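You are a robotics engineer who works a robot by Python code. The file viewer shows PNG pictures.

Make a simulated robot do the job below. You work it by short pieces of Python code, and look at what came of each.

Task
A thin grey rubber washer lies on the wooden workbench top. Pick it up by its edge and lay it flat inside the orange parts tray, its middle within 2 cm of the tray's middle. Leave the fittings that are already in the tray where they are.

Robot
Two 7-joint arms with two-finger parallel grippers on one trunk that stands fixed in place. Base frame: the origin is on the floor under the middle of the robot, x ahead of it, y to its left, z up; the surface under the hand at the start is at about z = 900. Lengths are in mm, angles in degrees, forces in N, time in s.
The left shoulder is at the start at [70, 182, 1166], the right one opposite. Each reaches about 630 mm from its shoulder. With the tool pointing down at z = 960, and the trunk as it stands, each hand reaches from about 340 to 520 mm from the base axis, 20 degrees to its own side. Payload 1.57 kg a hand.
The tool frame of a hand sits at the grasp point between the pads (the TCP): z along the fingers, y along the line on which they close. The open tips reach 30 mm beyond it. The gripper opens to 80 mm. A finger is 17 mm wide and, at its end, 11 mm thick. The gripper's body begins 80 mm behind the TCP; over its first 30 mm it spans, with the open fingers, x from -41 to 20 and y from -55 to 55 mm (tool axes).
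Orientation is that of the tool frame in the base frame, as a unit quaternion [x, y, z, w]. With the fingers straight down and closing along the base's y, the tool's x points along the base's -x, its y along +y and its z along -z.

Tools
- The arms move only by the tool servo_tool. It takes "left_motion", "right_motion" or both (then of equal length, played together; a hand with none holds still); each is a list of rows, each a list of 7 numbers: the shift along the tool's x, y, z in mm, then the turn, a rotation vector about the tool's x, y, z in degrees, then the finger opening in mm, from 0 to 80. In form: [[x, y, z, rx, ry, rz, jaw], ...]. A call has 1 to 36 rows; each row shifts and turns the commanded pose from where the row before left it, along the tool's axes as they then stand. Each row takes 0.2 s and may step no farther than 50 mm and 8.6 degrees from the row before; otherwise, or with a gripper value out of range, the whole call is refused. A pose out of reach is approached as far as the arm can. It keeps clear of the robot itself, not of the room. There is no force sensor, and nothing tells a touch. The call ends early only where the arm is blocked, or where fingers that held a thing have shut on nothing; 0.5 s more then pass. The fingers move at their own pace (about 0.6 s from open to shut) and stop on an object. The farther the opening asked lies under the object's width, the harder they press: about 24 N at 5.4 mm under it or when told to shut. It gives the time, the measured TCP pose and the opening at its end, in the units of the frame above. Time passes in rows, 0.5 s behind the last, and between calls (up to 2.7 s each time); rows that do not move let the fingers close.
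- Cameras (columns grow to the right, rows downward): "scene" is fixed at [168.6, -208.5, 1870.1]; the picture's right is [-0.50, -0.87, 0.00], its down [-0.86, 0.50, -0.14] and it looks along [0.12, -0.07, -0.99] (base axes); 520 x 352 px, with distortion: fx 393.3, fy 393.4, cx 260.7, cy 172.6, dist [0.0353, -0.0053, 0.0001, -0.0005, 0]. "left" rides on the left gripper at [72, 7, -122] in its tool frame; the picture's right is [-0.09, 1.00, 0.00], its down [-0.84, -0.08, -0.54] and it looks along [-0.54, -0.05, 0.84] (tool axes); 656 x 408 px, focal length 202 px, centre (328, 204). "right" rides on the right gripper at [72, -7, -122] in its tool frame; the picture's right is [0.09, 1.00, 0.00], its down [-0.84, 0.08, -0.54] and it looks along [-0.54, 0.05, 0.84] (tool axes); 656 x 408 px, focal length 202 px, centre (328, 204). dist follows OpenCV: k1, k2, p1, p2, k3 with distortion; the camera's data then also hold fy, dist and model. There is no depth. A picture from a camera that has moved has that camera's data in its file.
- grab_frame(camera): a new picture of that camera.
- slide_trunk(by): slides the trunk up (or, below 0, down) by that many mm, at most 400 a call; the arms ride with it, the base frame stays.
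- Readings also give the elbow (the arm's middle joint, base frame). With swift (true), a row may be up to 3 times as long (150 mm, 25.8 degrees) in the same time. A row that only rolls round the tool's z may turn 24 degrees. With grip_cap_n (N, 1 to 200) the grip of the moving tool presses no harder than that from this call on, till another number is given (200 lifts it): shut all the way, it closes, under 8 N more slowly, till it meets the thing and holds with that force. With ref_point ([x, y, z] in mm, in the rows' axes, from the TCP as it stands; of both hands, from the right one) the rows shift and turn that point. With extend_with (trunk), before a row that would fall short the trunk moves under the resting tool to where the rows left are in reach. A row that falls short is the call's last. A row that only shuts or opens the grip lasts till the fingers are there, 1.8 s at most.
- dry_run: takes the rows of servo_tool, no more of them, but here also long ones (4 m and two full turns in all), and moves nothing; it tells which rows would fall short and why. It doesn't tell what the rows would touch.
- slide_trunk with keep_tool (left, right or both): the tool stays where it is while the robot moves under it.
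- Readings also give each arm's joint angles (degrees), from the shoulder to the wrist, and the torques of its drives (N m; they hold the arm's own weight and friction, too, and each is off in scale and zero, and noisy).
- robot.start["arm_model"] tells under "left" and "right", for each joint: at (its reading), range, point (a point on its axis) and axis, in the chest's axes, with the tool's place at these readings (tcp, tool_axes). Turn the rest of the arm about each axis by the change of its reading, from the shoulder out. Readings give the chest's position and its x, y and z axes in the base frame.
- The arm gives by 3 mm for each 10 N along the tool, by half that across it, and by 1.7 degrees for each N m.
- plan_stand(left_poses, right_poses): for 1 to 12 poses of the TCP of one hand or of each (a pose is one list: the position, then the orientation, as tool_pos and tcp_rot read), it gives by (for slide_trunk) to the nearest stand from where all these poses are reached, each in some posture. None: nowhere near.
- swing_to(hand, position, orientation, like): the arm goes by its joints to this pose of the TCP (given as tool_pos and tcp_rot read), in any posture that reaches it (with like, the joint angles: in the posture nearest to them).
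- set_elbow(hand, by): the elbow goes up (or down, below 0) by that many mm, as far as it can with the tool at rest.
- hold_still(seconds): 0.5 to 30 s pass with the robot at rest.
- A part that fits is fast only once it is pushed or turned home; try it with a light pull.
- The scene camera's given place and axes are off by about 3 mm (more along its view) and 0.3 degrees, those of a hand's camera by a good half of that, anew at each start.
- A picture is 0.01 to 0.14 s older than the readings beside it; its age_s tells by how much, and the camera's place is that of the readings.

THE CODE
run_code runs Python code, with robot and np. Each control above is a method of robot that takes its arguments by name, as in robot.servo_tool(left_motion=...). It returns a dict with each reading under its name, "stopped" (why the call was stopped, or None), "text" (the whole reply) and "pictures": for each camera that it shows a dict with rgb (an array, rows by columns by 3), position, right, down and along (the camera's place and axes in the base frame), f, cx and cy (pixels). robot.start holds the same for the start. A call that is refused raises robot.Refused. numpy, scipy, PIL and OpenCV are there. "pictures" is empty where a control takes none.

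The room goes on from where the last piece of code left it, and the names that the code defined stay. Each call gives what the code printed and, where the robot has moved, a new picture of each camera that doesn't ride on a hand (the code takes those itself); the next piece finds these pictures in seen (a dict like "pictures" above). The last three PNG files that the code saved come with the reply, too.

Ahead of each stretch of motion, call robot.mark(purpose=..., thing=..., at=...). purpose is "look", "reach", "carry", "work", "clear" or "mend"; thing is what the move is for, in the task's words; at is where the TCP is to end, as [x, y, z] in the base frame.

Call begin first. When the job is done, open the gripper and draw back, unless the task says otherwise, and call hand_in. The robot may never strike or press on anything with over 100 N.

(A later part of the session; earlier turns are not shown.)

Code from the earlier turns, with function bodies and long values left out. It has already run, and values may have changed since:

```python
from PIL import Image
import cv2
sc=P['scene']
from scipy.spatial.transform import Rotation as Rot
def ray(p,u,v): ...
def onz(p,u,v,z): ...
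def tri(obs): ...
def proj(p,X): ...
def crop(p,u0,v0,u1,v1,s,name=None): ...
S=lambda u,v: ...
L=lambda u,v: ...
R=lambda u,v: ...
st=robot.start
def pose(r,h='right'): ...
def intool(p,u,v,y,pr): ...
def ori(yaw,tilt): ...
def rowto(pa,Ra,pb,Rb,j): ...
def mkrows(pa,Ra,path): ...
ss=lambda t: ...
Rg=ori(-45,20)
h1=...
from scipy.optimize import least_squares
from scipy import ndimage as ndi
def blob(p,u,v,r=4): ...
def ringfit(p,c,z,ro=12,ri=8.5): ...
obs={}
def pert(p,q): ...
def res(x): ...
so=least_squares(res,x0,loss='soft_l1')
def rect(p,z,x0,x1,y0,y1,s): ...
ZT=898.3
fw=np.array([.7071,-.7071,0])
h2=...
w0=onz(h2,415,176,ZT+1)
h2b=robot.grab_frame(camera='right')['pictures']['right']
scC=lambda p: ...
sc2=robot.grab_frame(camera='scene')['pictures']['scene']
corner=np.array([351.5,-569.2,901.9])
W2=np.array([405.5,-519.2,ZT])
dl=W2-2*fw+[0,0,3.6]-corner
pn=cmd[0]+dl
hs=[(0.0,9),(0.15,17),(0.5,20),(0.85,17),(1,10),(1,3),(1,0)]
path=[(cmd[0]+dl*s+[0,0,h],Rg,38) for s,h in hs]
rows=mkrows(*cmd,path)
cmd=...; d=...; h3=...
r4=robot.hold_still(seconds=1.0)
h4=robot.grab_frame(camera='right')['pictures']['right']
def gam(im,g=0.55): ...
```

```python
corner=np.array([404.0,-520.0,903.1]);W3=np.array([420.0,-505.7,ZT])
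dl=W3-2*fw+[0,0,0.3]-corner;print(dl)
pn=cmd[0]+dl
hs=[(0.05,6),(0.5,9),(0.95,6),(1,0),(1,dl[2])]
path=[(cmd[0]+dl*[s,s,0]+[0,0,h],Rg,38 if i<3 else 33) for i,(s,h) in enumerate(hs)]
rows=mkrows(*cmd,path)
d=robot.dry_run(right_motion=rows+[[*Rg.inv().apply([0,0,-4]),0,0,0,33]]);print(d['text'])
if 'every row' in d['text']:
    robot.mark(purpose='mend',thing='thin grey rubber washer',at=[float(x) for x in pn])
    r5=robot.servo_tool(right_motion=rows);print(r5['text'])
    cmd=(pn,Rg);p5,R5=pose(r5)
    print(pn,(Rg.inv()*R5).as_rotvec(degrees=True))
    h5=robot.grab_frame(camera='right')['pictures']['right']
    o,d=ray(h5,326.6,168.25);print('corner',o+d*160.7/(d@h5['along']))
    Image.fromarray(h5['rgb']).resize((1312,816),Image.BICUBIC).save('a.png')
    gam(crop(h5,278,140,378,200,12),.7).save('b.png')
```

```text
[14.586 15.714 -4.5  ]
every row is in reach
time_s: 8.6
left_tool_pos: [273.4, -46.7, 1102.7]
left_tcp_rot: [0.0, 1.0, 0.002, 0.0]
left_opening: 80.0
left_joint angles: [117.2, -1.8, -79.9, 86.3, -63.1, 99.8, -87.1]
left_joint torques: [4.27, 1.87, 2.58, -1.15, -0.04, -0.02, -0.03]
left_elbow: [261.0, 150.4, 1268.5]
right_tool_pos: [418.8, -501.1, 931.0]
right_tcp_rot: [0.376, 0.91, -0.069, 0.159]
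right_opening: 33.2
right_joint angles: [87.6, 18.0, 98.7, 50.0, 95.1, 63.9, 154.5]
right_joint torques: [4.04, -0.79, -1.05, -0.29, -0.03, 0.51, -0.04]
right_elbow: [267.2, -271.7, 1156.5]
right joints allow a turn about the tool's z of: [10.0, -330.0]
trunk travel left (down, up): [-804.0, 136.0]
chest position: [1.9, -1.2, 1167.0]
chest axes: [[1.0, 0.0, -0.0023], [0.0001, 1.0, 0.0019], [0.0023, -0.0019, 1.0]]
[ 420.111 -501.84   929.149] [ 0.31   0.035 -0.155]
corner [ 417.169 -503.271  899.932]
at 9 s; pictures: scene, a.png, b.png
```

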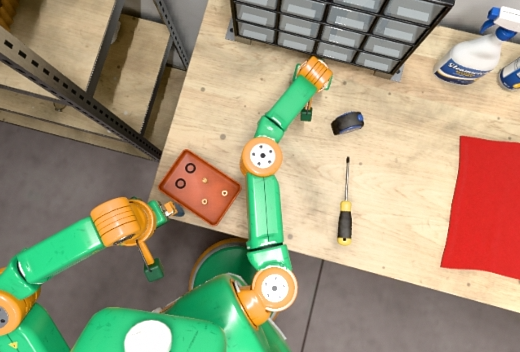

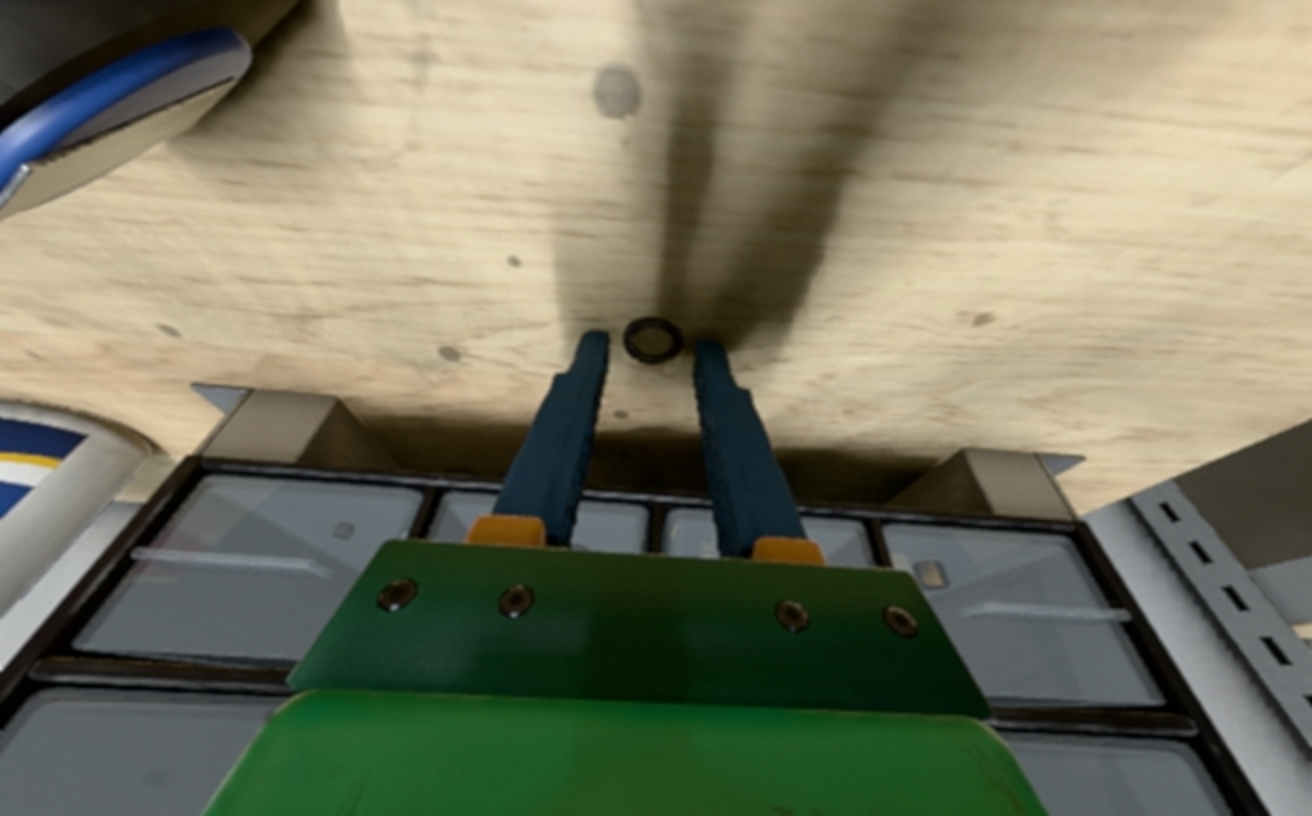

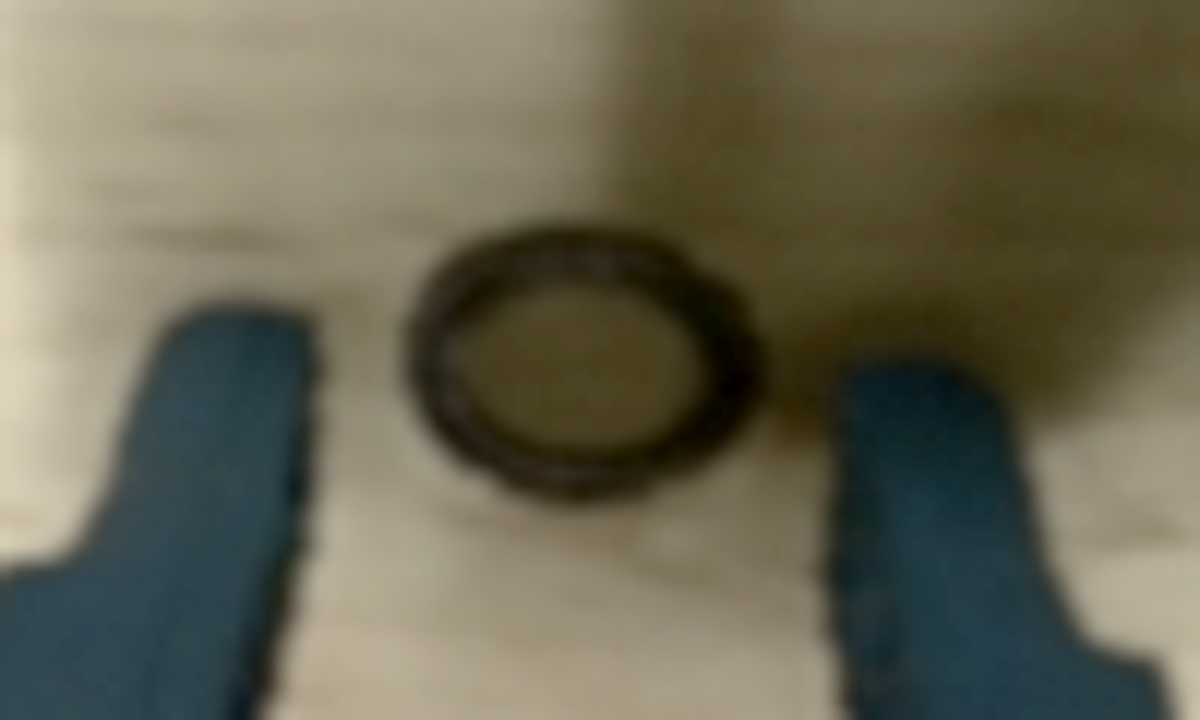

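```python
robot.mark(purpose='reach',thing='thin grey rubber washer',at=[float(x) for x in cmd[0]])
r6=robot.servo_tool(right_motion=[[0,0,0,0,0,0,0]],grip_cap_n=7);print(r6['text'])
h6=robot.grab_frame(camera='right')['pictures']['right']
gam(crop(h6,278,140,378,200,12),.7).save('b.png')
```

```text
time_s: 10.1
left_tool_pos: [274.0, -46.5, 1102.5]
left_tcp_rot: [0.0, 1.0, 0.002, 0.0]
left_opening: 80.0
left_joint angles: [117.2, -2.0, -80.0, 86.1, -63.1, 99.8, -87.1]
left_joint torques: [4.97, 1.74, 2.82, -0.85, 0.02, 0.0, 0.05]
left_elbow: [261.0, 150.4, 1268.5]
right_tool_pos: [419.6, -500.8, 930.5]
right_tcp_rot: [0.377, 0.91, -0.066, 0.158]
right_opening: 23.1
right_joint angles: [87.6, 18.4, 98.8, 49.5, 95.1, 64.2, 154.6]
right_joint torques: [4.64, 0.71, -2.2, -0.38, -0.18, -0.04, 0.06]
right_elbow: [270.5, -272.3, 1155.3]
right joints allow a turn about the tool's z of: [10.0, -330.0]
trunk travel left (down, up): [-804.0, 136.0]
chest position: [3.2, -1.9, 1166.5]
chest axes: [[1.0, -0.0001, -0.0028], [0.0001, 1.0, 0.0012], [0.0028, -0.0012, 1.0]]
at 10 s; pictures: scene, b.png
```

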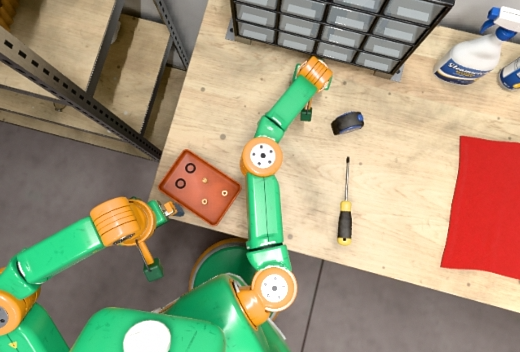

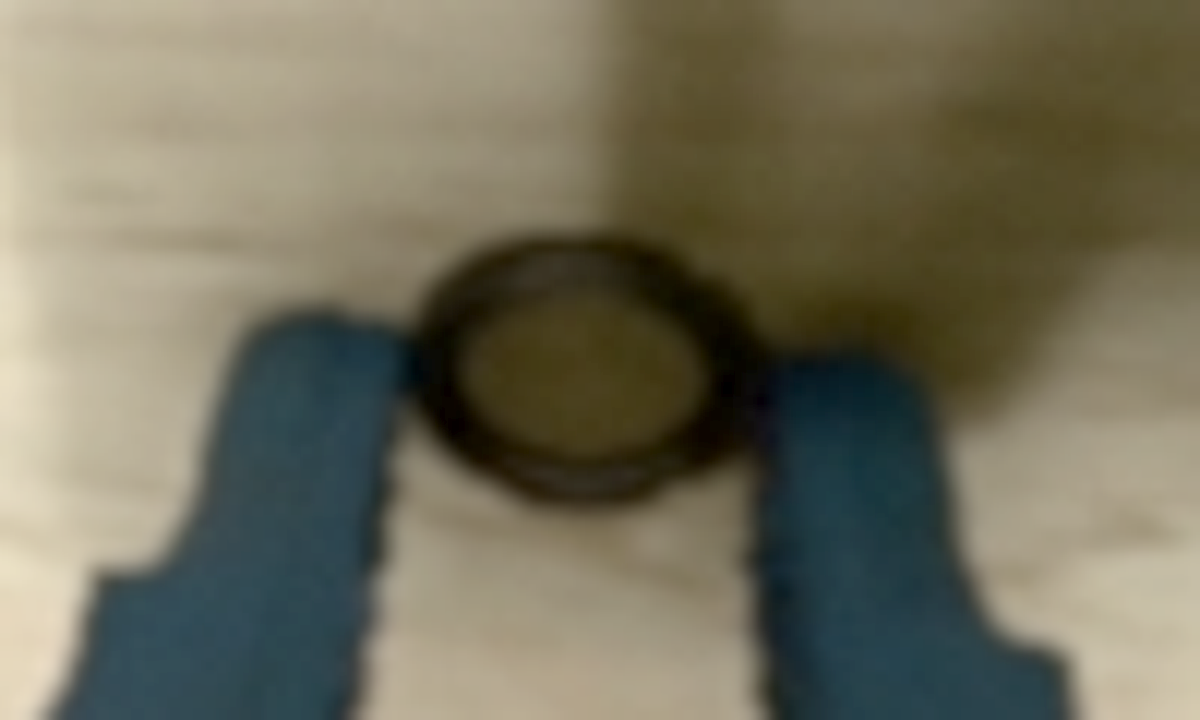

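```python
sN=scC(seen['scene']);lC=pert(p_left,so.x[7:13]);rC=pert(p_right,so.x[13:19]);s0=scC(sc)
cs=lambda u,v:(s0,150+u/10,140+v/10);cl_=lambda u,v:(lC,205+u/7,90+v/7);cr=lambda u,v:(rC,420+u/9,170+v/9)
T={'o1':tri([cs(405,281),cl_(558,732),cr(330,633)]),'o2':tri([cs(305,435),cl_(690,647),cr(520,580)]),
'n1':tri([cs(747,530),cl_(268,395),cr(355,315)]),'n2':tri([cs(546,616),cl_(503,402),cr(565,358)]),
'ftop':tri([cs(548,404),cl_(424,610),cr(402,545)]),'fbot':tri([cs(548,404),cl_(455,562),cr(345,475)])}
for k,v in T.items():print(k,v)
print('rim',tri([cs(84,470),cl_(890,705),cr(738,690)]),tri([cs(365,88),cl_(535,900)]))
def trayrect(p,z):
    im=rect(p,z,200,450,-260,-10,2).astype(float)
    m=((im[...,0]>1.55*im[...,1])&(im[...,0]>90)).astype('uint8')
    m=ndi.binary_opening(ndi.binary_fill_holes(m),iterations=6);l,n=ndi.label(m);m=l==l[250,250]
    (a,b),(w,h),an=cv2.minAreaRect(np.argwhere(m).astype('f4'));return 450-a/2,-10-b/2,w/2,h/2,an
print(trayrect(s0,921),trayrect(sN,921))
Image.fromarray(rect(sN,903,200,450,-260,-10,4)).save('a.png')
TC=np.array(trayrect(sN,921)[:2])
ob=[(T['o1'][0],14,4),(T['o2'][0],14,4),(T['n1'][0],8,8),(T['n2'][0],8,8),((T['ftop'][0]+T['fbot'][0])/2,7.5,36)]
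fp=np.array([[a,s*b,c] for a in np.linspace(-8.5,8.5,5) for b in(11.5,17,22,27) for s in(-1,1) for c in np.linspace(30,-20,18)])
WT=np.array([6.5,0,30])
def clear(c,yaw):
    P=ori(yaw,20).apply(fp-WT)+[*c,0.7];out=[]
    for q,r,h in ob:
        d=np.hypot(np.maximum(np.linalg.norm(P[:,:2]-q[:2],axis=1)-r,0),np.maximum(P[:,2]-h,0)).min()
        out.append(min(d,np.linalg.norm(c-q[:2])-r-12))
    return np.array(out)
for yaw in range(-45,100,15):
    best=max(((clear(TC+[a,b],yaw).min(),a,b) for a in range(-10,11) for b in range(-10,11) if a*a+b*b<=81))
    print(yaw,best,clear(TC+best[1:],yaw).round())
```

```text
o1 (array([ 378.7, -136.2,  903.1]), [0.8, 0.6, 0.4])
o2 (array([357.2, -97.3, 903.5]), [0.3, 0.3, 0.2])
n1 (array([ 281.8, -179.5,  911.7]), [0.2, 0.8, 0.7])
n2 (array([ 288.2, -127.6,  911.5]), [0.3, 0.7, 0.4])
ftop (array([ 330.8, -153.5,  926.5]), [0.9, 0.6, 0.8])
fbot (array([ 332.6, -152. ,  899.4]), [2.0, 1.9, 0.6])
rim (array([370.5, -48.5, 922.3]), [2.6, 2.6, 1.3]) (array([ 423.9, -151. ,  913.2]), [1.7, 1.7])
(321.65081787109375, -135.2193145751953, 171.88719177246094, 120.49370574951172, 26.122621536254883) (321.89892578125, -135.26649475097656, 172.05203247070312, 120.4797134399414, 26.37213706970215)
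-45 (np.float64(7.468018297885157), -6, 6) [23. 11. 25.  8.  7.]
-30 (np.float64(4.853303072453899), -9, 0) [30. 15. 19.  6.  5.]
-15 (np.float64(1.201652644627334), -8, 4) [36. 12. 23.  6.  1.]
0 (np.float64(0.0), 8, 4) [21.  2. 38. 22.  0.]
15 (np.float64(0.0), 8, 4) [18.  7. 44. 22.  0.]
30 (np.float64(0.0), 8, 4) [12. 13. 48. 20.  0.]
45 (np.float64(0.0), 8, 4) [ 6. 16. 48. 14.  0.]
60 (np.float64(0.0), 8, 4) [ 5. 15. 48.  9.  0.]
75 (np.float64(0.6870179722343508), 4, 8) [12.  9. 46.  3.  1.]
90 (np.float64(3.988303949816407), 6, 6) [10.  4. 39.  5.  4.]
at 10 s; pictures: a.png
```

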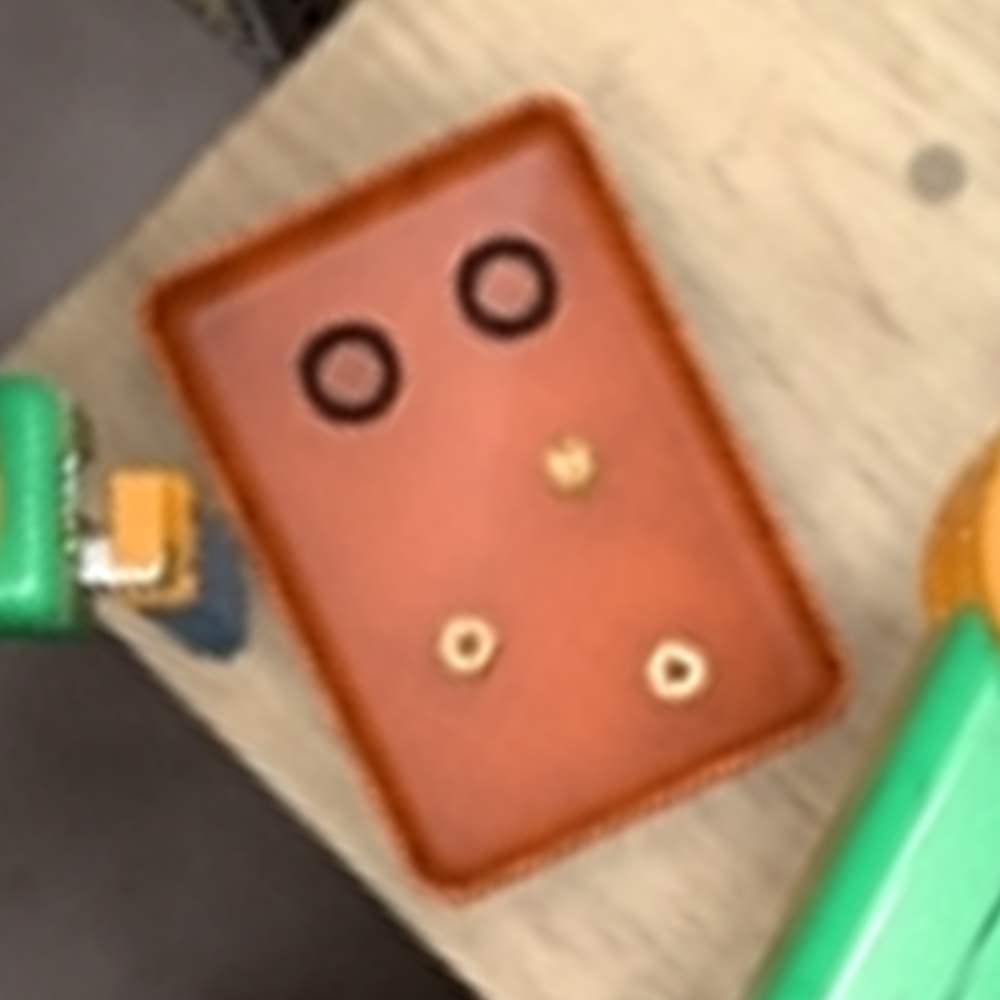

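```python
ob=[(T['o1'][0],13.5,4),(T['o2'][0],13.5,4),(T['n1'][0],8,11),(T['n2'][0],7.5,11),(np.array([331.5,-153,0]),6.5,28)]
for yaw in range(90,150,10):
    best=max(((clear(TC+[a,b],yaw).min(),a,b) for a in range(-10,11) for b in range(-10,11) if a*a+b*b<=85))
    print(yaw,best,clear(TC+best[1:],yaw).round())
AM=st['arm_model']['right']
def wpos(p,Rr): return p+Rr.apply(WT)
wa=wpos(*cmd);print(wa,wpos(*pose(r6)))
def carry(yawE,wE,N=17):
    pts=[(wa+[0,0,4],-45),(wa+[-3,3,16],-45)]
    b0=pts[-1][0];b1=b0+[-50,65,130];b2=wE+[10,-70,50]
    for i in range(1,N+1):
        t=i/N;s=0.25*t*(1-t)**2+ss(t)
        w=(1-s)**3*b0+3*s*(1-s)**2*b1+3*s*s*(1-s)*b2+s**3*wE
        pts.append((w,None))
    v=np.array([0,0]+list(np.minimum(np.minimum(np.arange(1,N+1)/4,np.arange(N,0,-1)/3),1)));yw=-45+(yawE+45)*np.cumsum(v)/v.sum()
    return [(w-ori(y,20).apply(WT),ori(y,20),0) for (w,_),y in zip(pts,yw)]
YE=122;wE=np.array([319.5,-127,950.])
path=carry(YE,wE,23);rows=mkrows(*cmd,path)
print(np.linalg.norm(np.array(rows)[:,:3],axis=1).max(),np.linalg.norm(np.array(rows)[:,3:6],axis=1).max())
cabd=lambda q:(q[:2]-[329,-682])@np.array([-.713,.701])
for p,Rr,_ in path:
    c=p+Rr.apply([72,-7,-122]);print(wpos(p,Rr).round(),'cam',c.round(),round(cabd(c)),'wrist',(p+Rr.apply([0,0,-210])).round(),round(cabd(p+Rr.apply([0,0,-210]))))
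print(robot.dry_run(right_motion=rows+[[*path[-1][1].inv().apply([0,0,-50]),0,0,0,0]])['text'])
```

```text
90 (np.float64(4.875254307664508), 6, 6) [11.  5. 38.  5.  6.]
100 (np.float64(3.293461281508114), 6, 4) [11.  3. 34.  4.  4.]
110 (np.float64(2.186604671687291), 7, 3) [12.  2. 32.  3.  2.]
120 (np.float64(2.692390903778083), 5, 3) [16.  4. 30.  3.  3.]
130 (np.float64(3.9467529417447906), 1, 3) [23.  8. 27.  4.  4.]
140 (np.float64(5.001921244560135), -4, 2) [31. 13. 24.  5.  5.]
[ 423.048 -504.776  898.735] [ 422.41  -503.655  900.066]
28.938391903660744 8.146341463414654
[ 423. -505.  903.] cam [ 338. -429. 1023.] 171 wrist [ 369. -451. 1130.] 133
[ 420. -502.  915.] cam [ 335. -426. 1035.] 175 wrist [ 366. -448. 1142.] 137
[ 418. -499.  921.] cam [ 330. -426. 1041.] 179 wrist [ 362. -447. 1148.] 141
[ 414. -493.  929.] cam [ 321. -427. 1050.] 184 wrist [ 355. -446. 1157.] 147
[ 410. -485.  940.] cam [ 310. -430. 1060.] 190 wrist [ 346. -444. 1168.] 155
[ 404. -474.  951.] cam [ 298. -434. 1072.] 196 wrist [ 335. -443. 1179.] 163
[ 398. -460.  963.] cam [ 287. -435. 1084.] 203 wrist [ 325. -439. 1191.] 173
[ 391. -443.  974.] cam [ 277. -433. 1094.] 211 wrist [ 316. -432. 1202.] 185
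[ 384. -422.  983.] cam [ 270. -429. 1104.] 219 wrist [ 308. -422. 1211.] 197
[ 376. -399.  991.] cam [ 265. -421. 1111.] 229 wrist [ 301. -409. 1219.] 211
[ 369. -373.  996.] cam [ 262. -411. 1117.] 238 wrist [ 296. -394. 1224.] 226
[ 362. -345.  999.] cam [ 261. -398. 1120.] 248 wrist [ 292. -376. 1227.] 241
[ 355. -316. 1000.] cam [ 263. -383. 1120.] 257 wrist [ 291. -357. 1228.] 255
[ 348. -288.  998.] cam [ 267. -367. 1119.] 265 wrist [ 291. -337. 1226.] 269
[ 343. -260.  995.] cam [ 273. -350. 1116.] 273 wrist [ 292. -317. 1223.] 282
[ 337. -233.  990.] cam [ 281. -332. 1111.] 279 wrist [ 296. -297. 1218.] 293
[ 333. -210.  985.] cam [ 291. -315. 1105.] 284 wrist [ 301. -278. 1213.] 303
[ 329. -189.  979.] cam [ 303. -299. 1099.] 287 wrist [ 307. -261. 1206.] 310
[ 326. -171.  972.] cam [ 316. -284. 1093.] 288 wrist [ 315. -246. 1200.] 316
[ 324. -156.  966.] cam [ 330. -270. 1087.] 288 wrist [ 323. -232. 1194.] 319
[ 322. -145.  961.] cam [ 344. -257. 1081.] 287 wrist [ 332. -220. 1189.] 321
[ 321. -137.  956.] cam [ 358. -244. 1077.] 286 wrist [ 342. -210. 1184.] 322
[ 320. -131.  953.] cam [ 372. -232. 1073.] 284 wrist [ 351. -201. 1181.] 322
[ 320. -128.  951.] cam [ 381. -224. 1071.] 284 wrist [ 357. -194. 1179.] 322
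[ 320. -127.  950.] cam [ 386. -220. 1070.] 284 wrist [ 360. -191. 1178.] 322
right hand would fall short: row 19, 20, 21, 22, 23, 24 (row 19: the arm would meet the robot's body; short by 11.0 mm and 5.0 degrees; another posture of the arm reaches the last pose; with extend_with the robot looks for a place from which the rows are in reach)
at 10 s; pictures: scene
```

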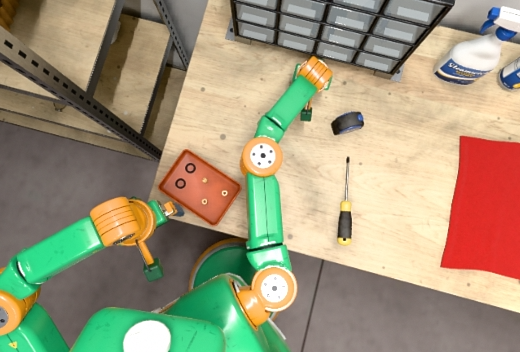

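```python
fp=np.array([[a,s*b,c] for a in np.linspace(-8.5,8.5,5) for b in(11.5,17,22,26) for s in(-1,1) for c in np.linspace(30,-10,14)])
for yaw in [-30,-20,-10,0,20,40,50,60,70,80,90,100,150]:
    best=max((((clear(TC+[a,b],yaw)-[0,0,0,0,2]).min(),a,b) for a in range(-12,13) for b in range(-12,13) if a*a+b*b<=145))
    w=np.array([*(TC+best[1:]),950.])
    path=carry(yaw,w,int(max(14,(yaw+45)/8.3+3.5)));rows=mkrows(*cmd,path)
    print(yaw,best[1:],clear(TC+best[1:],yaw).round(1),len(rows),robot.dry_run(right_motion=rows+[[*path[-1][1].inv().apply([0,0,-50]),0,0,0,0]])['text'][:170])
```

```text
-30 (-8, 9) [33.6  9.3 28.2  6.2  8.3] 16 right hand would fall short: row 10, 11, 12, 13, 14, 15, 17 (row 10: the arm would meet the robot's body; short by 48.0 mm and 1.0 degrees; the last pose is in reach with
-20 (-10, 6) [37.6 12.9 23.9  4.3  6. ] 16 right hand would fall short: row 10, 11, 12, 13, 14, 15, 17 (row 10: the arm would meet the robot's body; short by 34.0 mm and 2.0 degrees; the last pose is in reach with
-10 (-12, 1) [40.6 18.6 19.   3.2  4.2] 16 right hand would fall short: row 10, 11, 12, 13, 14, 15, 16, 17 (row 10: the arm would meet the robot's body; short by 23.0 mm and 2.0 degrees; the last pose is in reach 
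0 (-12, 1) [42.1 21.5 20.7  3.2  1.2] 16 right hand would fall short: row 10, 11, 12, 13, 14, 15, 16, 17 (row 10: the arm would meet the robot's body; short by 21.0 mm and 2.0 degrees; another posture of the arm
20 (12, 1) [14.   7.2 47.5 25.6  0. ] 16 right hand would fall short: row 11, 12, 13, 14, 15, 16, 17 (row 11: the arm would meet the robot's body; short by 42.0 mm and 6.0 degrees; another posture of the arm rea
40 (12, 1) [ 6.2 14.2 49.  17.8  0. ] 16 right hand would fall short: row 11, 12, 13, 14, 15, 17 (row 11: the arm would meet the robot's body; short by 21.0 mm and 4.0 degrees; another posture of the arm reaches
50 (8, 9) [ 7.  13.9 51.7 14.2  1.2] 16 right hand would fall short: row 11, 12, 13, 14, 15, 17 (row 11: the arm would meet the robot's body; short by 20.0 mm and 4.0 degrees; another posture of the arm reaches
60 (8, 9) [ 8.  11.4 51.7 10.7  3.8] 18 right hand would fall short: row 13, 14, 15, 16, 17, 19 (row 13: the arm would meet the robot's body; short by 32.0 mm and 7.0 degrees; another posture of the arm reaches
70 (4, 11) [14.2  8.7 49.9  5.5  6.4] 19 right hand would fall short: row 14, 15, 16, 17, 18, 20 (row 14: the arm would meet the robot's body; short by 29.0 mm and 8.0 degrees; another posture of the arm reaches
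80 (8, 9) [10.3  6.  45.5  7.6  8.1] 20 right hand would fall short: row 15, 16, 17, 18, 19 (row 15: the arm would meet the robot's body; short by 26.0 mm and 8.0 degrees; another posture of the arm reaches the
90 (5, 7) [12.7  4.3 39.1  5.2  6.7] 21 right hand would fall short: row 16, 17, 18, 19, 20, 22 (row 16: the arm would meet the robot's body; short by 21.0 mm and 7.0 degrees; another posture of the arm reaches
100 (4, 6) [14.2  3.  35.   3.3  5.9] 22 right hand would fall short: row 17, 18, 19, 20, 21 (row 17: the arm would meet the robot's body; short by 18.0 mm and 7.0 degrees; another posture of the arm reaches the
150 (-10, -1) [39.  20.8 18.5  5.4  7.3] 28 right hand would fall short: row 22, 23, 24, 25, 26, 27 (row 22: the arm would meet the robot's body; short by 5.0 mm and 3.0 degrees; another posture of the arm reaches
at 10 s; pictures: scene
```

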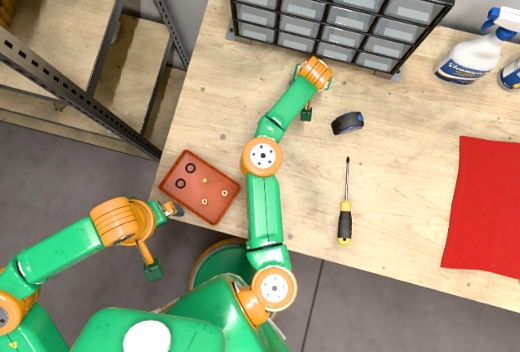

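```python
pl,Rl=pose(r6,'left')
def leftrows(n,dv,k0=2,k1=12):
    pth=[(pl+np.array(dv)*ss(np.clip((i+1-k0)/(k1-k0),0,1)),Rl,80) for i in range(n)]
    return mkrows(pl,Rl,pth)
for yaw,off in [(78,(7,9)),(-45,(-6,6))]:
  for dv in [(0,80,0),(0,140,0),(0,220,0)]:
    w=np.array([*(TC+off),950.])
    path=carry(yaw,w,18);rows=mkrows(*cmd,path)
    print(yaw,dv,clear(TC+off,yaw).round(1),robot.dry_run(right_motion=rows+[[*path[-1][1].inv().apply([0,0,-50]),0,0,0,0]],left_motion=leftrows(len(rows)+1,dv))['text'][:250])
```

```text
78 (0, 80, 0) [11.3  6.9 45.8  6.5  7.2] right hand would fall short: row 15, 16, 17, 18, 19 (row 15: the arm would meet the robot's body; short by 25.0 mm and 8.0 degrees; another posture of the arm reaches the last pose; with extend_with the robot looks for a place from which the rows are
78 (0, 140, 0) [11.3  6.9 45.8  6.5  7.2] right hand would fall short: row 15, 16, 17, 18, 19 (row 15: the arm would meet the robot's body; short by 25.0 mm and 8.0 degrees; another posture of the arm reaches the last pose; with extend_with the robot looks for a place from which the rows are
78 (0, 220, 0) [11.3  6.9 45.8  6.5  7.2] right hand would fall short: row 15, 16, 17, 18, 19 (row 15: the arm would meet the robot's body; short by 25.0 mm and 8.0 degrees; another posture of the arm reaches the last pose; with extend_with the robot looks for a place from which the rows are
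-45 (0, 80, 0) [24.3 12.3 25.6  7.1  8.4] right hand would fall short: row 11, 12, 13, 14, 15, 16, 17, 18, 19, 21 (row 11: joint 2, 6 at its end (1 is at the shoulder); short by 19.0 mm and 0.0 degrees; the last pose is in reach with the trunk moved by 100.0 mm; with extend_with the robot lo
-45 (0, 140, 0) [24.3 12.3 25.6  7.1  8.4] right hand would fall short: row 11, 12, 13, 14, 15, 16, 17, 18, 19, 21 (row 11: joint 2, 6 at its end (1 is at the shoulder); short by 19.0 mm and 0.0 degrees; the last pose is in reach with the trunk moved by 100.0 mm; with extend_with the robot lo
-45 (0, 220, 0) [24.3 12.3 25.6  7.1  8.4] right hand would fall short: row 11, 12, 13, 14, 15, 16, 17, 18, 19, 21 (row 11: joint 2, 6 at its end (1 is at the shoulder); short by 19.0 mm and 0.0 degrees; the last pose is in reach with the trunk moved by 100.0 mm; with extend_with the robot lo
at 10 s; pictures: scene
```

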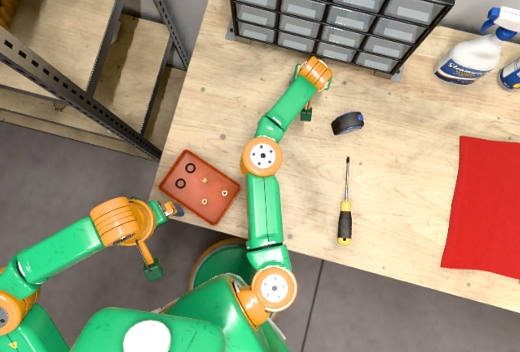

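```python
def dr(yaw,w,left=None,N=18):
    path=carry(yaw,np.array(w,float),N);rows=mkrows(*cmd,path);rows+=[[*path[-1][1].inv().apply([0,0,-50]),0,0,0,0]]
    kw={} if left is None else dict(left_motion=leftrows(len(rows),left))
    print(yaw,w,left,robot.dry_run(right_motion=rows,**kw)['text'].replace('; with extend_with the robot looks for a place from which the rows are in reach',''))
dr(78,(329,-126,950));dr(78,(329,-126,950),(0,300,0))
for w in [(329,-250,950),(329,-200,950),(329,-170,950),(280,-250,950),(420,-126,950),(470,-100,950)]: dr(78,w)
dr(-30,(314,-126,950));dr(-30,(314,-126,950),(0,300,0))
CH=np.array(r6['chest position'])
def fk(q,M=AM):
    Rr=Rot.identity();t=np.zeros(3);pts=[]
    for i in range(7):
        a=np.array(M['axis'][i]);a/=np.linalg.norm(a);p=np.array(M['point'][i]);pts.append(Rr.apply(p)+t+CH)
        r=Rot.from_rotvec(a*np.radians(q[i]-M['at'][i]));t=t+Rr.apply(p-r.apply(p));Rr=Rr*r
    return Rr.apply(M['tcp'])+t+CH,Rr*Rot.from_matrix(np.array(M['tool_axes']).T),np.array(pts)
q6=np.array(r6['right_joint angles']);print(fk(q6)[0],fk(q6)[2][3])
Re=ori(78,20);pe=np.array([329,-126,950.])-Re.apply(WT)
for j2 in [-40,-22,-10,0,10,25,40]:
    def f(q):
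        p,Rr,_=fk(q);return np.r_[p-pe,3*(Re.inv()*Rr).as_rotvec(degrees=True),q[1]-j2]
    s=least_squares(f,[130,j2,40,110,40,50,40]);print(s.x.round(),round(s.cost,2),fk(s.x)[2][3].round())
```

```text
78 (329, -126, 950) None right hand would fall short: row 15, 16, 17, 18, 19 (row 15: the arm would meet the robot's body; short by 26.0 mm and 8.0 degrees; another posture of the arm reaches the last pose)
78 (329, -126, 950) (0, 300, 0) right hand would fall short: row 15, 16, 17, 18, 19 (row 15: the arm would meet the robot's body; short by 26.0 mm and 8.0 degrees; another posture of the arm reaches the last pose)
78 (329, -250, 950) None every row is in reach
78 (329, -200, 950) None every row is in reach
78 (329, -170, 950) None right hand would fall short: row 18, 19 (row 18: the arm would meet the robot's body; short by 7.0 mm and 5.0 degrees; another posture of the arm reaches the last pose)
78 (280, -250, 950) None every row is in reach
78 (420, -126, 950) None right hand would fall short: row 15, 16, 17 (row 15: the arm would meet the robot's body; short by 11.0 mm and 3.0 degrees; another posture of the arm reaches the last pose)
78 (470, -100, 950) None right hand would fall short: row 15, 16, 17, 21 (row 15: the arm would meet the other arm; short by 7.0 mm and 2.0 degrees; another posture of the arm reaches the last pose)
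-30 (314, -126, 950) None right hand would fall short: row 12, 13, 14, 15, 16, 17, 18, 19, 21 (row 12: the arm would meet the robot's body; short by 33.0 mm and 1.0 degrees; the last pose is in reach with the trunk moved by 100.0 mm)
-30 (314, -126, 950) (0, 300, 0) right hand would fall short: row 12, 13, 14, 15, 16, 17, 18, 19, 21 (row 12: the arm would meet the robot's body; short by 33.0 mm and 1.0 degrees; the last pose is in reach with the trunk moved by 100.0 mm)
[ 418.449 -499.074  933.652] [ 270.806 -271.501 1155.548]
[  80.  -40. -107.  262.  -68.  115.   51.] 0.0 [ 221.  -25. 1135.]
[ 40. -22.  21. 122. 158. 153.  78.] 0.0 [ 220. -107. 1024.]
[ 37. -10.  12. 122.  11. 206. -72.] 0.0 [ 217. -148. 1007.]
[ 35.  -0.   5. 122.  35. 210. -51.] 0.0 [ 215. -184. 1001.]
[ 35.  10.  -1. 122.  52. 218. -37.] 0.0 [ 212. -219. 1003.]
[ 36.  25. -11. 122.  68. 232. -25.] 0.0 [ 207. -270. 1019.]
[143.  40. 204. 122. 131. -36. -39.] 0.0 [ 192. -315. 1293.]
at 10 s; pictures: scene
```

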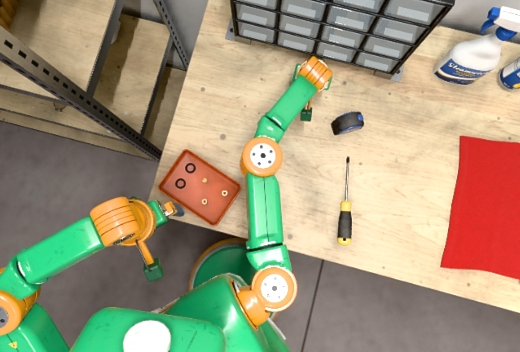

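```python
lo,hi=np.array(AM['range']).T
def ik(p,Rr,j3,dz=0,q0=None):
    def f(q):
        a,b,_=fk(q);return np.r_[a+[0,0,dz]-p,3*(Rr.inv()*b).as_rotvec(degrees=True),q[2]-j3]
    return least_squares(f,q0).x
def trace(yaw,w,j3e,dz):
    q=q6.copy();path=carry(yaw,np.array(w,float),8)
    for i,(p,Rr,_) in enumerate(path):
        s=(i+1)/len(path);q=ik(p,Rr,q6[2]+(j3e-q6[2])*s,dz*s,q)
    q2=ik(p-[0,0,48],Rr,j3e,dz,q)
    print(yaw,dz,q.round(),(fk(q)[2][3]+[0,0,dz]).round(),q2.round())
for yaw,w in [(78,(329,-126,950)),(145,(314,-133,950))]:
    for dz in [-80,0,60,130]: trace(yaw,w,140,dz)
def rows_dz(yaw,w,dz):
    path=carry(yaw,np.array(w,float),18 if yaw<90 else 26);n=len(path)
    path=[(p-[0,0,dz*min(1,max(0,(i-4)/6))],Rr,j) for i,(p,Rr,j) in enumerate(path)]
    rows=mkrows(*cmd,path)+[[*path[-1][1].inv().apply([0,0,-50]),0,0,0,0]]
    print(yaw,dz,robot.dry_run(right_motion=rows)['text'][:200])
for dz in [40,80,130]:
    rows_dz(78,(329,-126,950),dz);rows_dz(145,(314,-133,950),dz)
```

```text
78 -80 [149. -37. 140. 116.  66.  83.  47.] [ 178.  -61. 1235.] [140. -39. 140. 121.  76.  78.  39.]
78 0 [133. -39. 140. 122.  83.  75.  34.] [ 213.  -54. 1275.] [121. -39. 140. 121.  93.  71.  28.]
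78 60 [118. -39. 140. 120.  96.  71.  27.] [ 236.  -56. 1297.] [107. -37. 140. 116. 104.  67.  22.]
78 130 [102. -36. 140. 113. 108.  65.  21.] [ 256.  -65. 1318.] [ 91. -32. 140. 104. 114.  61.  19.]
145 -80 [139. -34. 140.  94.  50.  94.  -2.] [ 207.  -72. 1219.] [132. -36. 140.  98.  56.  87.  -6.]
145 0 [126. -36. 140. 100.  60.  82.  -8.] [ 230.  -65. 1262.] [117. -36. 140.  99.  65.  76. -10.]
145 60 [115. -35. 140.  98.  67.  74. -11.] [ 247.  -67. 1289.] [105. -33. 140.  94.  71.  68. -12.]
145 130 [100. -32. 140.  90.  73.  66. -12.] [ 263.  -78. 1314.] [ 90. -28. 140.  81.  75.  60. -10.]
78 40 right hand would fall short: row 14, 15, 16, 17, 18 (row 14: the arm would meet the robot's body; short by 9.0 mm and 2.0 degrees; another posture of the arm reaches the last pose; with extend_with th
145 40 right hand would fall short: row 23, 24, 25, 26, 27, 29 (row 23: the arm would meet the robot's body; short by 12.0 mm and 8.0 degrees; another posture of the arm reaches the last pose; with extend_wi
78 80 right hand would fall short: row 15, 16, 17, 18, 19, 21 (row 15: the arm would meet the robot's body; short by 24.0 mm and 7.0 degrees; another posture of the arm reaches the last pose; with extend_wi
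145 80 right hand would fall short: row 22, 23, 24, 25, 26, 27, 29 (row 22: the arm would meet the other arm; short by 4.0 mm and 2.0 degrees; another posture of the arm reaches the last pose; with extend_wi
78 130 right hand would fall short: row 14, 15, 16, 17, 18, 21 (row 14: the arm would meet the other arm; short by 9.0 mm and 2.0 degrees; another posture of the arm reaches the last pose; with extend_with t
145 130 right hand would fall short: row 22, 23, 24, 25, 26, 27, 29 (row 22: the arm would meet the other arm; short by 9.0 mm and 5.0 degrees; another posture of the arm reaches the last pose; with extend_wi
at 10 s; pictures: scene
```

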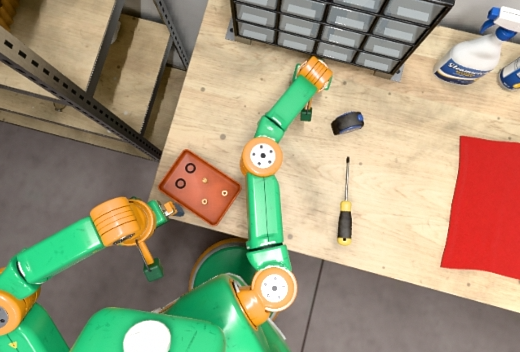

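```python
def P_(w,yaw): Rr=ori(yaw,20);return np.array(w,float)-Rr.apply(WT),Rr
def ikpath(q,wa_,ya,wb,yb,j3b,n=10):
    j3a=q[2]
    for s in np.linspace(0,1,n+1)[1:]:
        q=ik(*P_(np.array(wa_)*(1-s)+np.array(wb)*s,ya+(yb-ya)*s),j3a+(j3b-j3a)*s,0,q)
    return q
def sim(qa,qb):
    for s in np.linspace(0,1,7):
        p,Rr,pts=fk(qa+(qb-qa)*s);w=wpos(p,Rr)
        print('   ',w.round(),'cab',round(cabd(w)),round(cabd(p+Rr.apply([-41,0,-80]))),'z',Rr.apply([0,0,1]).round(2),'cam',(p+Rr.apply([72,-7,-122])).round(),'elb',pts[3].round())
wA=(412,-478,945);qA=ikpath(q6,wa,-45,wA,-40,97);print(qA.round())
for wM,yM,j3 in [((450,-350,955),-15,-25),((420,-330,955),0,-50),((380,-280,960),20,-70),((329,-126,965),78,-85)]:
    qM=ikpath(qA,wA,-40,wA,-40,j3);qM=ikpath(qM,wA,-40,wM,yM,j3);print(wM,yM,qM.round());sim(qA,qM)
for j3 in [-60,-80,-100,-120,-140]:
    print(ikpath(qM,wM,yM,(329,-126,950),78,j3).round(),ikpath(qM,wM,yM,(329,-126,902),78,j3).round())
```

```text
[ 96.  10.  97.  66.  94.  69. 142.]
(450, -350, 955) -15 [ 52.  53. -25.  85. 233. 100. 204.]
    [ 412. -478.  945.] cab 84 77 z [ 0.26 -0.22 -0.94] cam [ 321. -410. 1065.] elb [ 282. -240. 1186.]
    [ 399. -560. 1008.] cab 36 61 z [ 0.37 -0.43 -0.82] cam [ 309. -451. 1095.] elb [ 274. -266. 1167.]
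    [ 406. -601. 1094.] cab 2 59 z [ 0.49 -0.6  -0.63] cam [ 312. -472. 1140.] elb [ 262. -287. 1150.]
    [ 444. -583. 1162.] cab -13 62 z [ 0.63 -0.62 -0.48] cam [ 332. -462. 1177.] elb [ 249. -306. 1135.]
    [ 495. -514. 1164.] cab 0 71 z [ 0.73 -0.48 -0.48] cam [ 358. -422. 1180.] elb [ 233. -322. 1121.]
    [ 513. -424. 1082.] cab 49 92 z [ 0.67 -0.27 -0.69] cam [ 367. -370. 1139.] elb [ 215. -336. 1108.]
    [ 450. -350.  955.] cab 146 140 z [ 0.33 -0.09 -0.94] cam [ 339. -327. 1075.] elb [ 194. -349. 1097.]
(420, -330, 955) 0 [ 61.  71. -50.  97. 255.  85. 201.]
    [ 412. -478.  945.] cab 84 77 z [ 0.26 -0.22 -0.94] cam [ 321. -410. 1065.] elb [ 282. -240. 1186.]
    [ 382. -598. 1050.] cab 21 62 z [ 0.4  -0.55 -0.73] cam [ 296. -473. 1117.] elb [ 269. -276. 1174.]
    [ 371. -647. 1196.] cab -5 79 z [ 0.5  -0.78 -0.38] cam [ 287. -504. 1193.] elb [ 252. -306. 1165.]
    [ 416. -598. 1307.] cab -3 102 z [ 0.67 -0.74 -0.09] cam [ 310. -482. 1255.] elb [ 232. -330. 1156.]
    [ 497. -491. 1294.] cab 14 115 z [ 0.86 -0.49 -0.13] cam [ 351. -425. 1251.] elb [ 210. -351. 1148.]
    [ 524. -391. 1144.] cab 65 129 z [ 0.82 -0.22 -0.53] cam [ 362. -370. 1172.] elb [ 184. -368. 1141.]
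    [ 420. -330.  955.] cab 182 177 z [ 0.34 -0.   -0.94] cam [ 306. -337. 1075.] elb [ 153. -383. 1139.]
(380, -280, 960) 20 [ 77.  81. -70. 113. 267.  78. 192.]
    [ 412. -478.  945.] cab 84 77 z [ 0.26 -0.22 -0.94] cam [ 321. -410. 1065.] elb [ 282. -240. 1186.]
    [ 365. -621. 1089.] cab 18 70 z [ 0.4  -0.64 -0.66] cam [ 282. -486. 1140.] elb [ 266. -281. 1185.]
    [ 330. -657. 1286.] cab 17 116 z [ 0.47 -0.87 -0.16] cam [ 258. -513. 1246.] elb [ 245. -314. 1183.]
    [ 374. -564. 1427.] cab 51 168 z [ 0.65 -0.72  0.24] cam [ 279. -472. 1327.] elb [ 222. -340. 1180.]
    [ 478. -423. 1392.] cab 75 189 z [ 0.92 -0.38  0.14] cam [ 334. -399. 1314.] elb [ 196. -362. 1174.]
    [ 514. -328. 1183.] cab 116 194 z [ 0.89 -0.1  -0.44] cam [ 351. -349. 1203.] elb [ 165. -380. 1168.]
    [ 380. -280.  960.] cab 245 242 z [ 0.32  0.12 -0.94] cam [ 276. -325. 1080.] elb [ 128. -394. 1162.]
(329, -126, 965) 78 [ 92.  62. -85. 122. 281.  76. 162.]
    [ 412. -478.  945.] cab 84 77 z [ 0.26 -0.22 -0.94] cam [ 321. -410. 1065.] elb [ 282. -240. 1186.]
    [ 389. -610. 1124.] cab 7 68 z [ 0.48 -0.65 -0.59] cam [ 293. -480. 1161.] elb [ 270. -270. 1194.]
    [ 369. -609. 1355.] cab 23 132 z [ 0.59 -0.81  0.01] cam [ 277. -489. 1288.] elb [ 257. -293. 1200.]
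    [ 411. -449. 1500.] cab 105 224 z [ 0.77 -0.47  0.43] cam [ 300. -416. 1381.] elb [ 245. -311. 1201.]
    [ 497. -244. 1430.] cab 187 292 z [0.97 0.05 0.22] cam [ 359. -307. 1364.] elb [ 232. -328. 1197.]
    [ 499. -132. 1183.] cab 264 335 z [ 0.81  0.32 -0.49] cam [ 385. -242. 1232.] elb [ 216. -345. 1187.]
    [ 329. -126.  965.] cab 390 394 z [ 0.07  0.33 -0.94] cam [ 312. -239. 1085.] elb [ 194. -363. 1173.]
[ 67.  59. -60. 122. 272.  86. 162.] [ 56.  58. -60. 121. 263.  80. 159.]
[ 84.  62. -80. 122. 276.  76. 162.] [ 73.  61. -80. 121. 267.  71. 160.]
[ 101.   62. -100.  122.  281.   68.  160.] [  90.   61. -100.  121.  271.   62.  160.]
[ 118.   59. -120.  122.  287.   59.  158.] [ 106.   58. -120.  121.  276.   53.  160.]
[ 133.   51. -140.  122.  296.   47.  152.] [ 121.   51. -140.  121.  285.   41.  156.]
at 10 s; pictures: none, as the robot has not moved
```

```python
AX=np.array(AM['axis']);AX/=np.linalg.norm(AX,axis=1)[:,None];PT=np.array(AM['point']);AT=np.array(AM['at']);TA=Rot.from_matrix(np.array(AM['tool_axes']).T).as_matrix()
KK=[np.array([[0,-a[2],a[1]],[a[2],0,-a[0]],[-a[1],a[0],0]]) for a in AX];K2=[k@k for k in KK];I3=np.eye(3)
def fkm(q):
    M=I3;t=np.zeros(3);pts=[]
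    for i,th in enumerate(np.radians(q-AT)):
        pts.append(M@PT[i]+t+CH);r=I3+np.sin(th)*KK[i]+(1-np.cos(th))*K2[i];t=t+M@(PT[i]-r@PT[i]);M=M@r
    return M@AM['tcp']+t+CH,M@TA,np.array(pts)
def ik(p,Rr,j3,dz=0,q0=None):
    Mt=Rr.as_matrix()
    def f(q):
        a,b,_=fkm(q);return np.r_[a+[0,0,dz]-p,150*(b-Mt).ravel(),q[2]-j3]
    return least_squares(f,q0,method='lm').x
for yaw,w in [(85,(328,-128)),(110,(326,-130)),(145,(314,-133))]:
  for dz in [70,130]:
    for z in [902,940]:
        q=ikpath(q6,wa,-45,(*w,z),yaw,146);q=ik(*P_((*w,z),yaw),146,dz,q);out=[]
        for j3 in [146,120,90,60,45,35,25,15,5,-5,-15]:
            q=ik(*P_((*w,z),yaw),j3,dz,q);out.append((np.minimum(q-lo,hi-q).min().round(1),q.round(),(fkm(q)[2][3]+[0,0,dz]).round()))
        b=max(out[1:],key=lambda o:o[0]);print(yaw,dz,z,'top',out[0][0],'low',*b)
```

```text
85 70 902 top -7.3 low -8.2 [ 26. -31.  35. 112. 156. 123.  60.] [ 172.  -80. 1070.]
85 70 940 top -8.9 low -15.9 [ 32. -33.  35. 116. 148. 131.  56.] [ 188.  -75. 1085.]
85 130 902 top -3.6 low -4.3 [ 19. -27.  35. 101. 165. 110.  63.] [ 152.  -93. 1113.]
85 130 940 top -6.2 low -6.9 [ 23. -30.  35. 108. 160. 119.  61.] [ 164.  -84. 1123.]
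110 70 902 top -4.2 low -10.9 [ 37. -34.  45. 101. 140. 122.  29.] [ 199.  -73. 1095.]
110 70 940 top -5.7 low -13.1 [ 43. -36.  45. 106. 133. 128.  26.] [ 210.  -68. 1111.]
110 130 902 top -0.5 low -1.1 [ 25. -24.  35.  91. 160. 114.  42.] [ 174. -104. 1119.]
110 130 940 top -3.0 low -7.1 [ 29. -27.  35.  98. 155. 122.  39.] [ 184.  -95. 1129.]
145 70 902 top -6.5 low -11.1 [ 36. -30.  35.  92. 137. 126.   3.] [ 201.  -84. 1089.]
145 70 940 top -8.2 low -14.3 [ 47. -37.  45.  97. 120. 126.  -7.] [ 215.  -62. 1122.]
145 130 902 top -2.2 low -2.8 [ 30. -26.  35.  81. 146. 114.   9.] [ 189.  -99. 1132.]
145 130 940 top -5.1 low -7.0 [ 33. -29.  35.  89. 141. 122.   5.] [ 196.  -88. 1142.]
at 10 s; pictures: none, as the robot has not moved
```

```python
def P3(w,yaw,t): Rr=ori(yaw,t);return np.array(w,float)-Rr.apply(WT),Rr
for yaw,w in [(85,(328,-126)),(100,(326,-126))]:
  qb=ikpath(q6,wa,-45,(*w,940),yaw,146)
  for t in [32,40,48]:
   for dz in [0,100]:
    for z in [940]:
        q=ik(*P3((*w,z),yaw,t),146,dz,qb);out=[]
        for j3 in [146,143,140,135,130,120,105,90,75,60,45,35]:
            q=ik(*P3((*w,z),yaw,t),j3,dz,q);out.append((np.minimum(q-lo,hi-q).min().round(1),q.round(),(fkm(q)[2][3]).round()))
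        b=max(out,key=lambda o:o[0]);print(yaw,t,dz,z,*b,'| j3=90',*out[7])
def carry2(yawE,tE,wE,N=20,dz=0):
    pts=[wa+[0,0,4],wa+[-3,3,16]]
    b0=pts[-1];b1=b0+[-35,50,90];b2=wE+[15,-80,35]
    for i in range(1,N+1):
        t=i/N;s=0.25*t*(1-t)**2+ss(t)
        pts.append((1-s)**3*b0+3*s*(1-s)**2*b1+3*s*s*(1-s)*b2+s**3*wE)
    v=np.array([0,0]+list(np.minimum(np.minimum(np.arange(1,N+1)/3,np.arange(N,0,-1)/4),1)));f=np.cumsum(v)/v.sum()
    return [(*P3(w-[0,0,dz*s],-45+(yawE+45)*s,20+(tE-20)*s),0) for w,s in zip(pts,f)]
for yaw in [85,100]:
  for t in [32,40,48]:
    for dz in [0,100]:
        path=carry2(yaw,t,np.array([327,-126,945.]),22,dz);rows=mkrows(*cmd,path)+[[*path[-1][1].inv().apply([0,0,-20]),0,0,0,0]]*2
        print(yaw,t,dz,robot.dry_run(right_motion=rows)['text'][:150])
```

```text
85 32 0 940 1.6 [128. -21. 143. 118.  80.  75.  19.] [ 245. -114. 1282.] | j3=90 -17.8 [ 85. -41.  90. 118. 105. 119.  21.] [ 250.  -56. 1152.]
85 32 100 940 3.2 [104. -20. 143. 109.  98.  72.   8.] [ 279. -120. 1200.] | j3=90 -15.1 [ 64. -38.  90. 109. 127. 111.  24.] [ 238.  -65. 1085.]
85 40 0 940 7.0 [123. -15. 140. 115.  82.  83.  13.] [ 261. -138. 1268.] | j3=90 -12.4 [ 81. -34.  90. 115. 110. 127.  17.] [ 262.  -79. 1136.]
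85 40 100 940 7.0 [ 98. -14. 140. 103.  98.  81.   5.] [ 287. -143. 1179.] | j3=90 -7.8 [ 60. -31.  90. 103. 133. 119.  23.] [ 244.  -89. 1068.]
85 48 0 940 11.4 [114. -12. 135. 111.  85.  94.   8.] [ 276. -153. 1241.] | j3=90 -20.3 [ 76. -27.  90. 111. 116. 135.  16.] [ 269. -102. 1116.]
85 48 100 940 12.0 [ 89. -10. 135.  96. 101.  93.   4.] [ 288. -158. 1149.] | j3=90 -10.4 [ 56. -24.  90.  96. 140. 125.  24.] [ 244. -114. 1051.]
100 32 0 940 3.1 [125. -20. 143. 108.  72.  79.  15.] [ 252. -120. 1274.] | j3=90 -15.0 [ 86. -38.  90. 108. 100. 120.  12.] [ 256.  -65. 1153.]
100 32 100 940 4.0 [103. -18. 143.  99.  86.  72.   7.] [ 281. -127. 1197.] | j3=90 -11.9 [ 66. -35.  90.  99. 119. 111.  15.] [ 247.  -75. 1090.]
100 40 0 940 7.0 [119. -14. 140. 102.  73.  86.  11.] [ 267. -142. 1257.] | j3=90 -12.1 [ 82. -31.  90. 102. 104. 127.  10.] [ 268.  -89. 1139.]
100 40 100 940 7.9 [ 94. -15. 135.  91.  90.  86.   5.] [ 286. -140. 1166.] | j3=90 -4.2 [ 64. -27.  90.  91. 124. 118.  15.] [ 254. -102. 1076.]
100 48 0 940 12.0 [111. -11. 135.  96.  77.  97.   8.] [ 280. -156. 1229.] | j3=90 -18.8 [ 78. -24.  90.  96. 109. 134.  11.] [ 275. -113. 1123.]
100 48 100 940 12.6 [ 86. -10. 130.  81.  94.  97.   6.] [ 287. -159. 1136.] | j3=90 -8.0 [ 60. -19.  90.  81. 130. 123.  17.] [ 256. -130. 1062.]
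85 32 0 right hand would fall short: row 26 (row 26: the arm would meet the other arm; short by 16.0 mm and 0.0 degrees; another posture of the arm reaches th
85 32 100 right hand would fall short: row 22, 23, 25, 26 (row 22: the arm would meet the other arm; short by 9.0 mm and 5.0 degrees; another posture of the arm
85 40 0 every row is in reach
85 40 100 every row is in reach
85 48 0 every row is in reach
85 48 100 every row is in reach
100 32 0 every row is in reach
100 32 100 right hand would fall short: row 23, 25, 26 (row 23: the arm would meet the other arm; short by 6.0 mm and 4.0 degrees; another posture of the arm rea
100 40 0 every row is in reach
100 40 100 every row is in reach
100 48 0 every row is in reach
100 48 100 every row is in reach
at 10 s; pictures: scene
```

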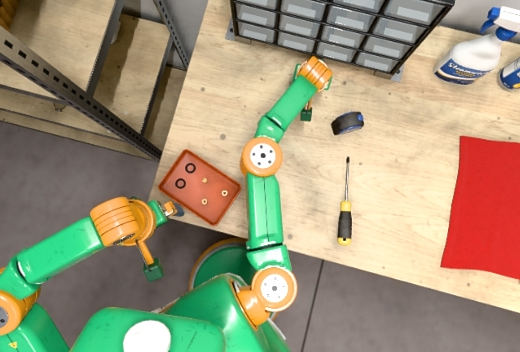

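```python
fp=np.array([[a,s*b,c] for a in np.linspace(-8.5,8.5,7) for b in(11.8,15,18,22,25) for s in(-1,1) for c in np.linspace(30,-40,36)])
def clear(c,yaw,t=36):
    P=ori(yaw,t).apply(fp-WT)+[*c,2.5];out=[]
    for q,r,h in ob:
        d=np.hypot(np.maximum(np.linalg.norm(P[:,:2]-q[:2],axis=1)-r,0),np.maximum(P[:,2]-h,0)).min()
        out.append(min(d,np.linalg.norm(c-q[:2])-r-12))
    return np.array(out)
for t in [34,38]:
  for yaw in [80,85,90,95,100,110,120,130,140,150]:
    best=max((((clear(TC+[a,b],yaw,t)-[0,0,0,0,1]).min(),a,b) for a in range(-12,13) for b in range(-4,13) if a*a+b*b<=150))
    w=np.array([*(TC+best[1:]),945.])
    path=carry2(yaw,t,w,22 if yaw<105 else 28);rows=mkrows(*cmd,path)+[[*path[-1][1].inv().apply([0,0,-20]),0,0,0,0]]*2
    print(t,yaw,best[1:],clear(TC+best[1:],yaw,t).round(1),robot.dry_run(right_motion=rows)['text'][:130])
```

```text
34 80 (11, 5) [ 7.7 12.8 37.3 12.   3.2] every row is in reach
34 85 (10, 7) [ 8.8  9.9 37.3 11.1  4.6] every row is in reach
34 90 (9, 8) [ 9.9  8.  36.7 10.2  6. ] every row is in reach
34 95 (7, 10) [12.5  6.  36.5  8.3  7.3] every row is in reach
34 100 (5, 9) [14.5  6.1 34.4  5.8  7. ] every row is in reach
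34 110 (4, 11) [17.4  3.7 35.   4.1  4.7] every row is in reach
34 120 (-3, 0) [22.2 14.8 22.9  2.1  3.3] every row is in reach
34 130 (-6, 0) [26.5 17.6 21.7  3.8  5.1] every row is in reach
34 140 (-9, -2) [30.8 20.9 19.3  5.6  5.9] right hand would fall short: row 31, 32 (row 31: the arm would meet the other arm; short by 16.0 mm and 0.0 degrees; another postu
34 150 (-11, -4) [34.7 23.7 16.4  6.   4.7] right hand would fall short: row 29, 31, 32 (row 29: the arm would meet the other arm; short by 3.0 mm and 4.0 degrees; another po
38 80 (11, 4) [ 7.5 14.6 34.3 12.2  2.9] every row is in reach
38 85 (11, 5) [ 7.6 12.4 34.3 12.3  4.3] every row is in reach
38 90 (9, 8) [ 9.8  9.  34.7 10.2  5.1] every row is in reach
38 95 (7, 10) [12.3  6.8 34.7  8.3  6.1] every row is in reach
38 100 (5, 11) [14.7  5.4 34.2  6.2  6.3] every row is in reach
38 110 (3, 11) [17.5  4.5 33.3  3.1  3.7] every row is in reach
38 120 (-2, 1) [20.8 13.7 23.9  2.5  3.5] every row is in reach
38 130 (-6, 0) [25.4 17.6 21.6  4.5  4.8] every row is in reach
38 140 (-10, -1) [30.3 20.8 19.5  4.9  5.5] every row is in reach
38 150 (-11, -4) [32.9 23.4 16.4  6.   3.9] right hand would fall short: row 32 (row 32: the arm would meet the other arm; short by 20.0 mm and 0.0 degrees; another posture o
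at 10 s; pictures: scene
```

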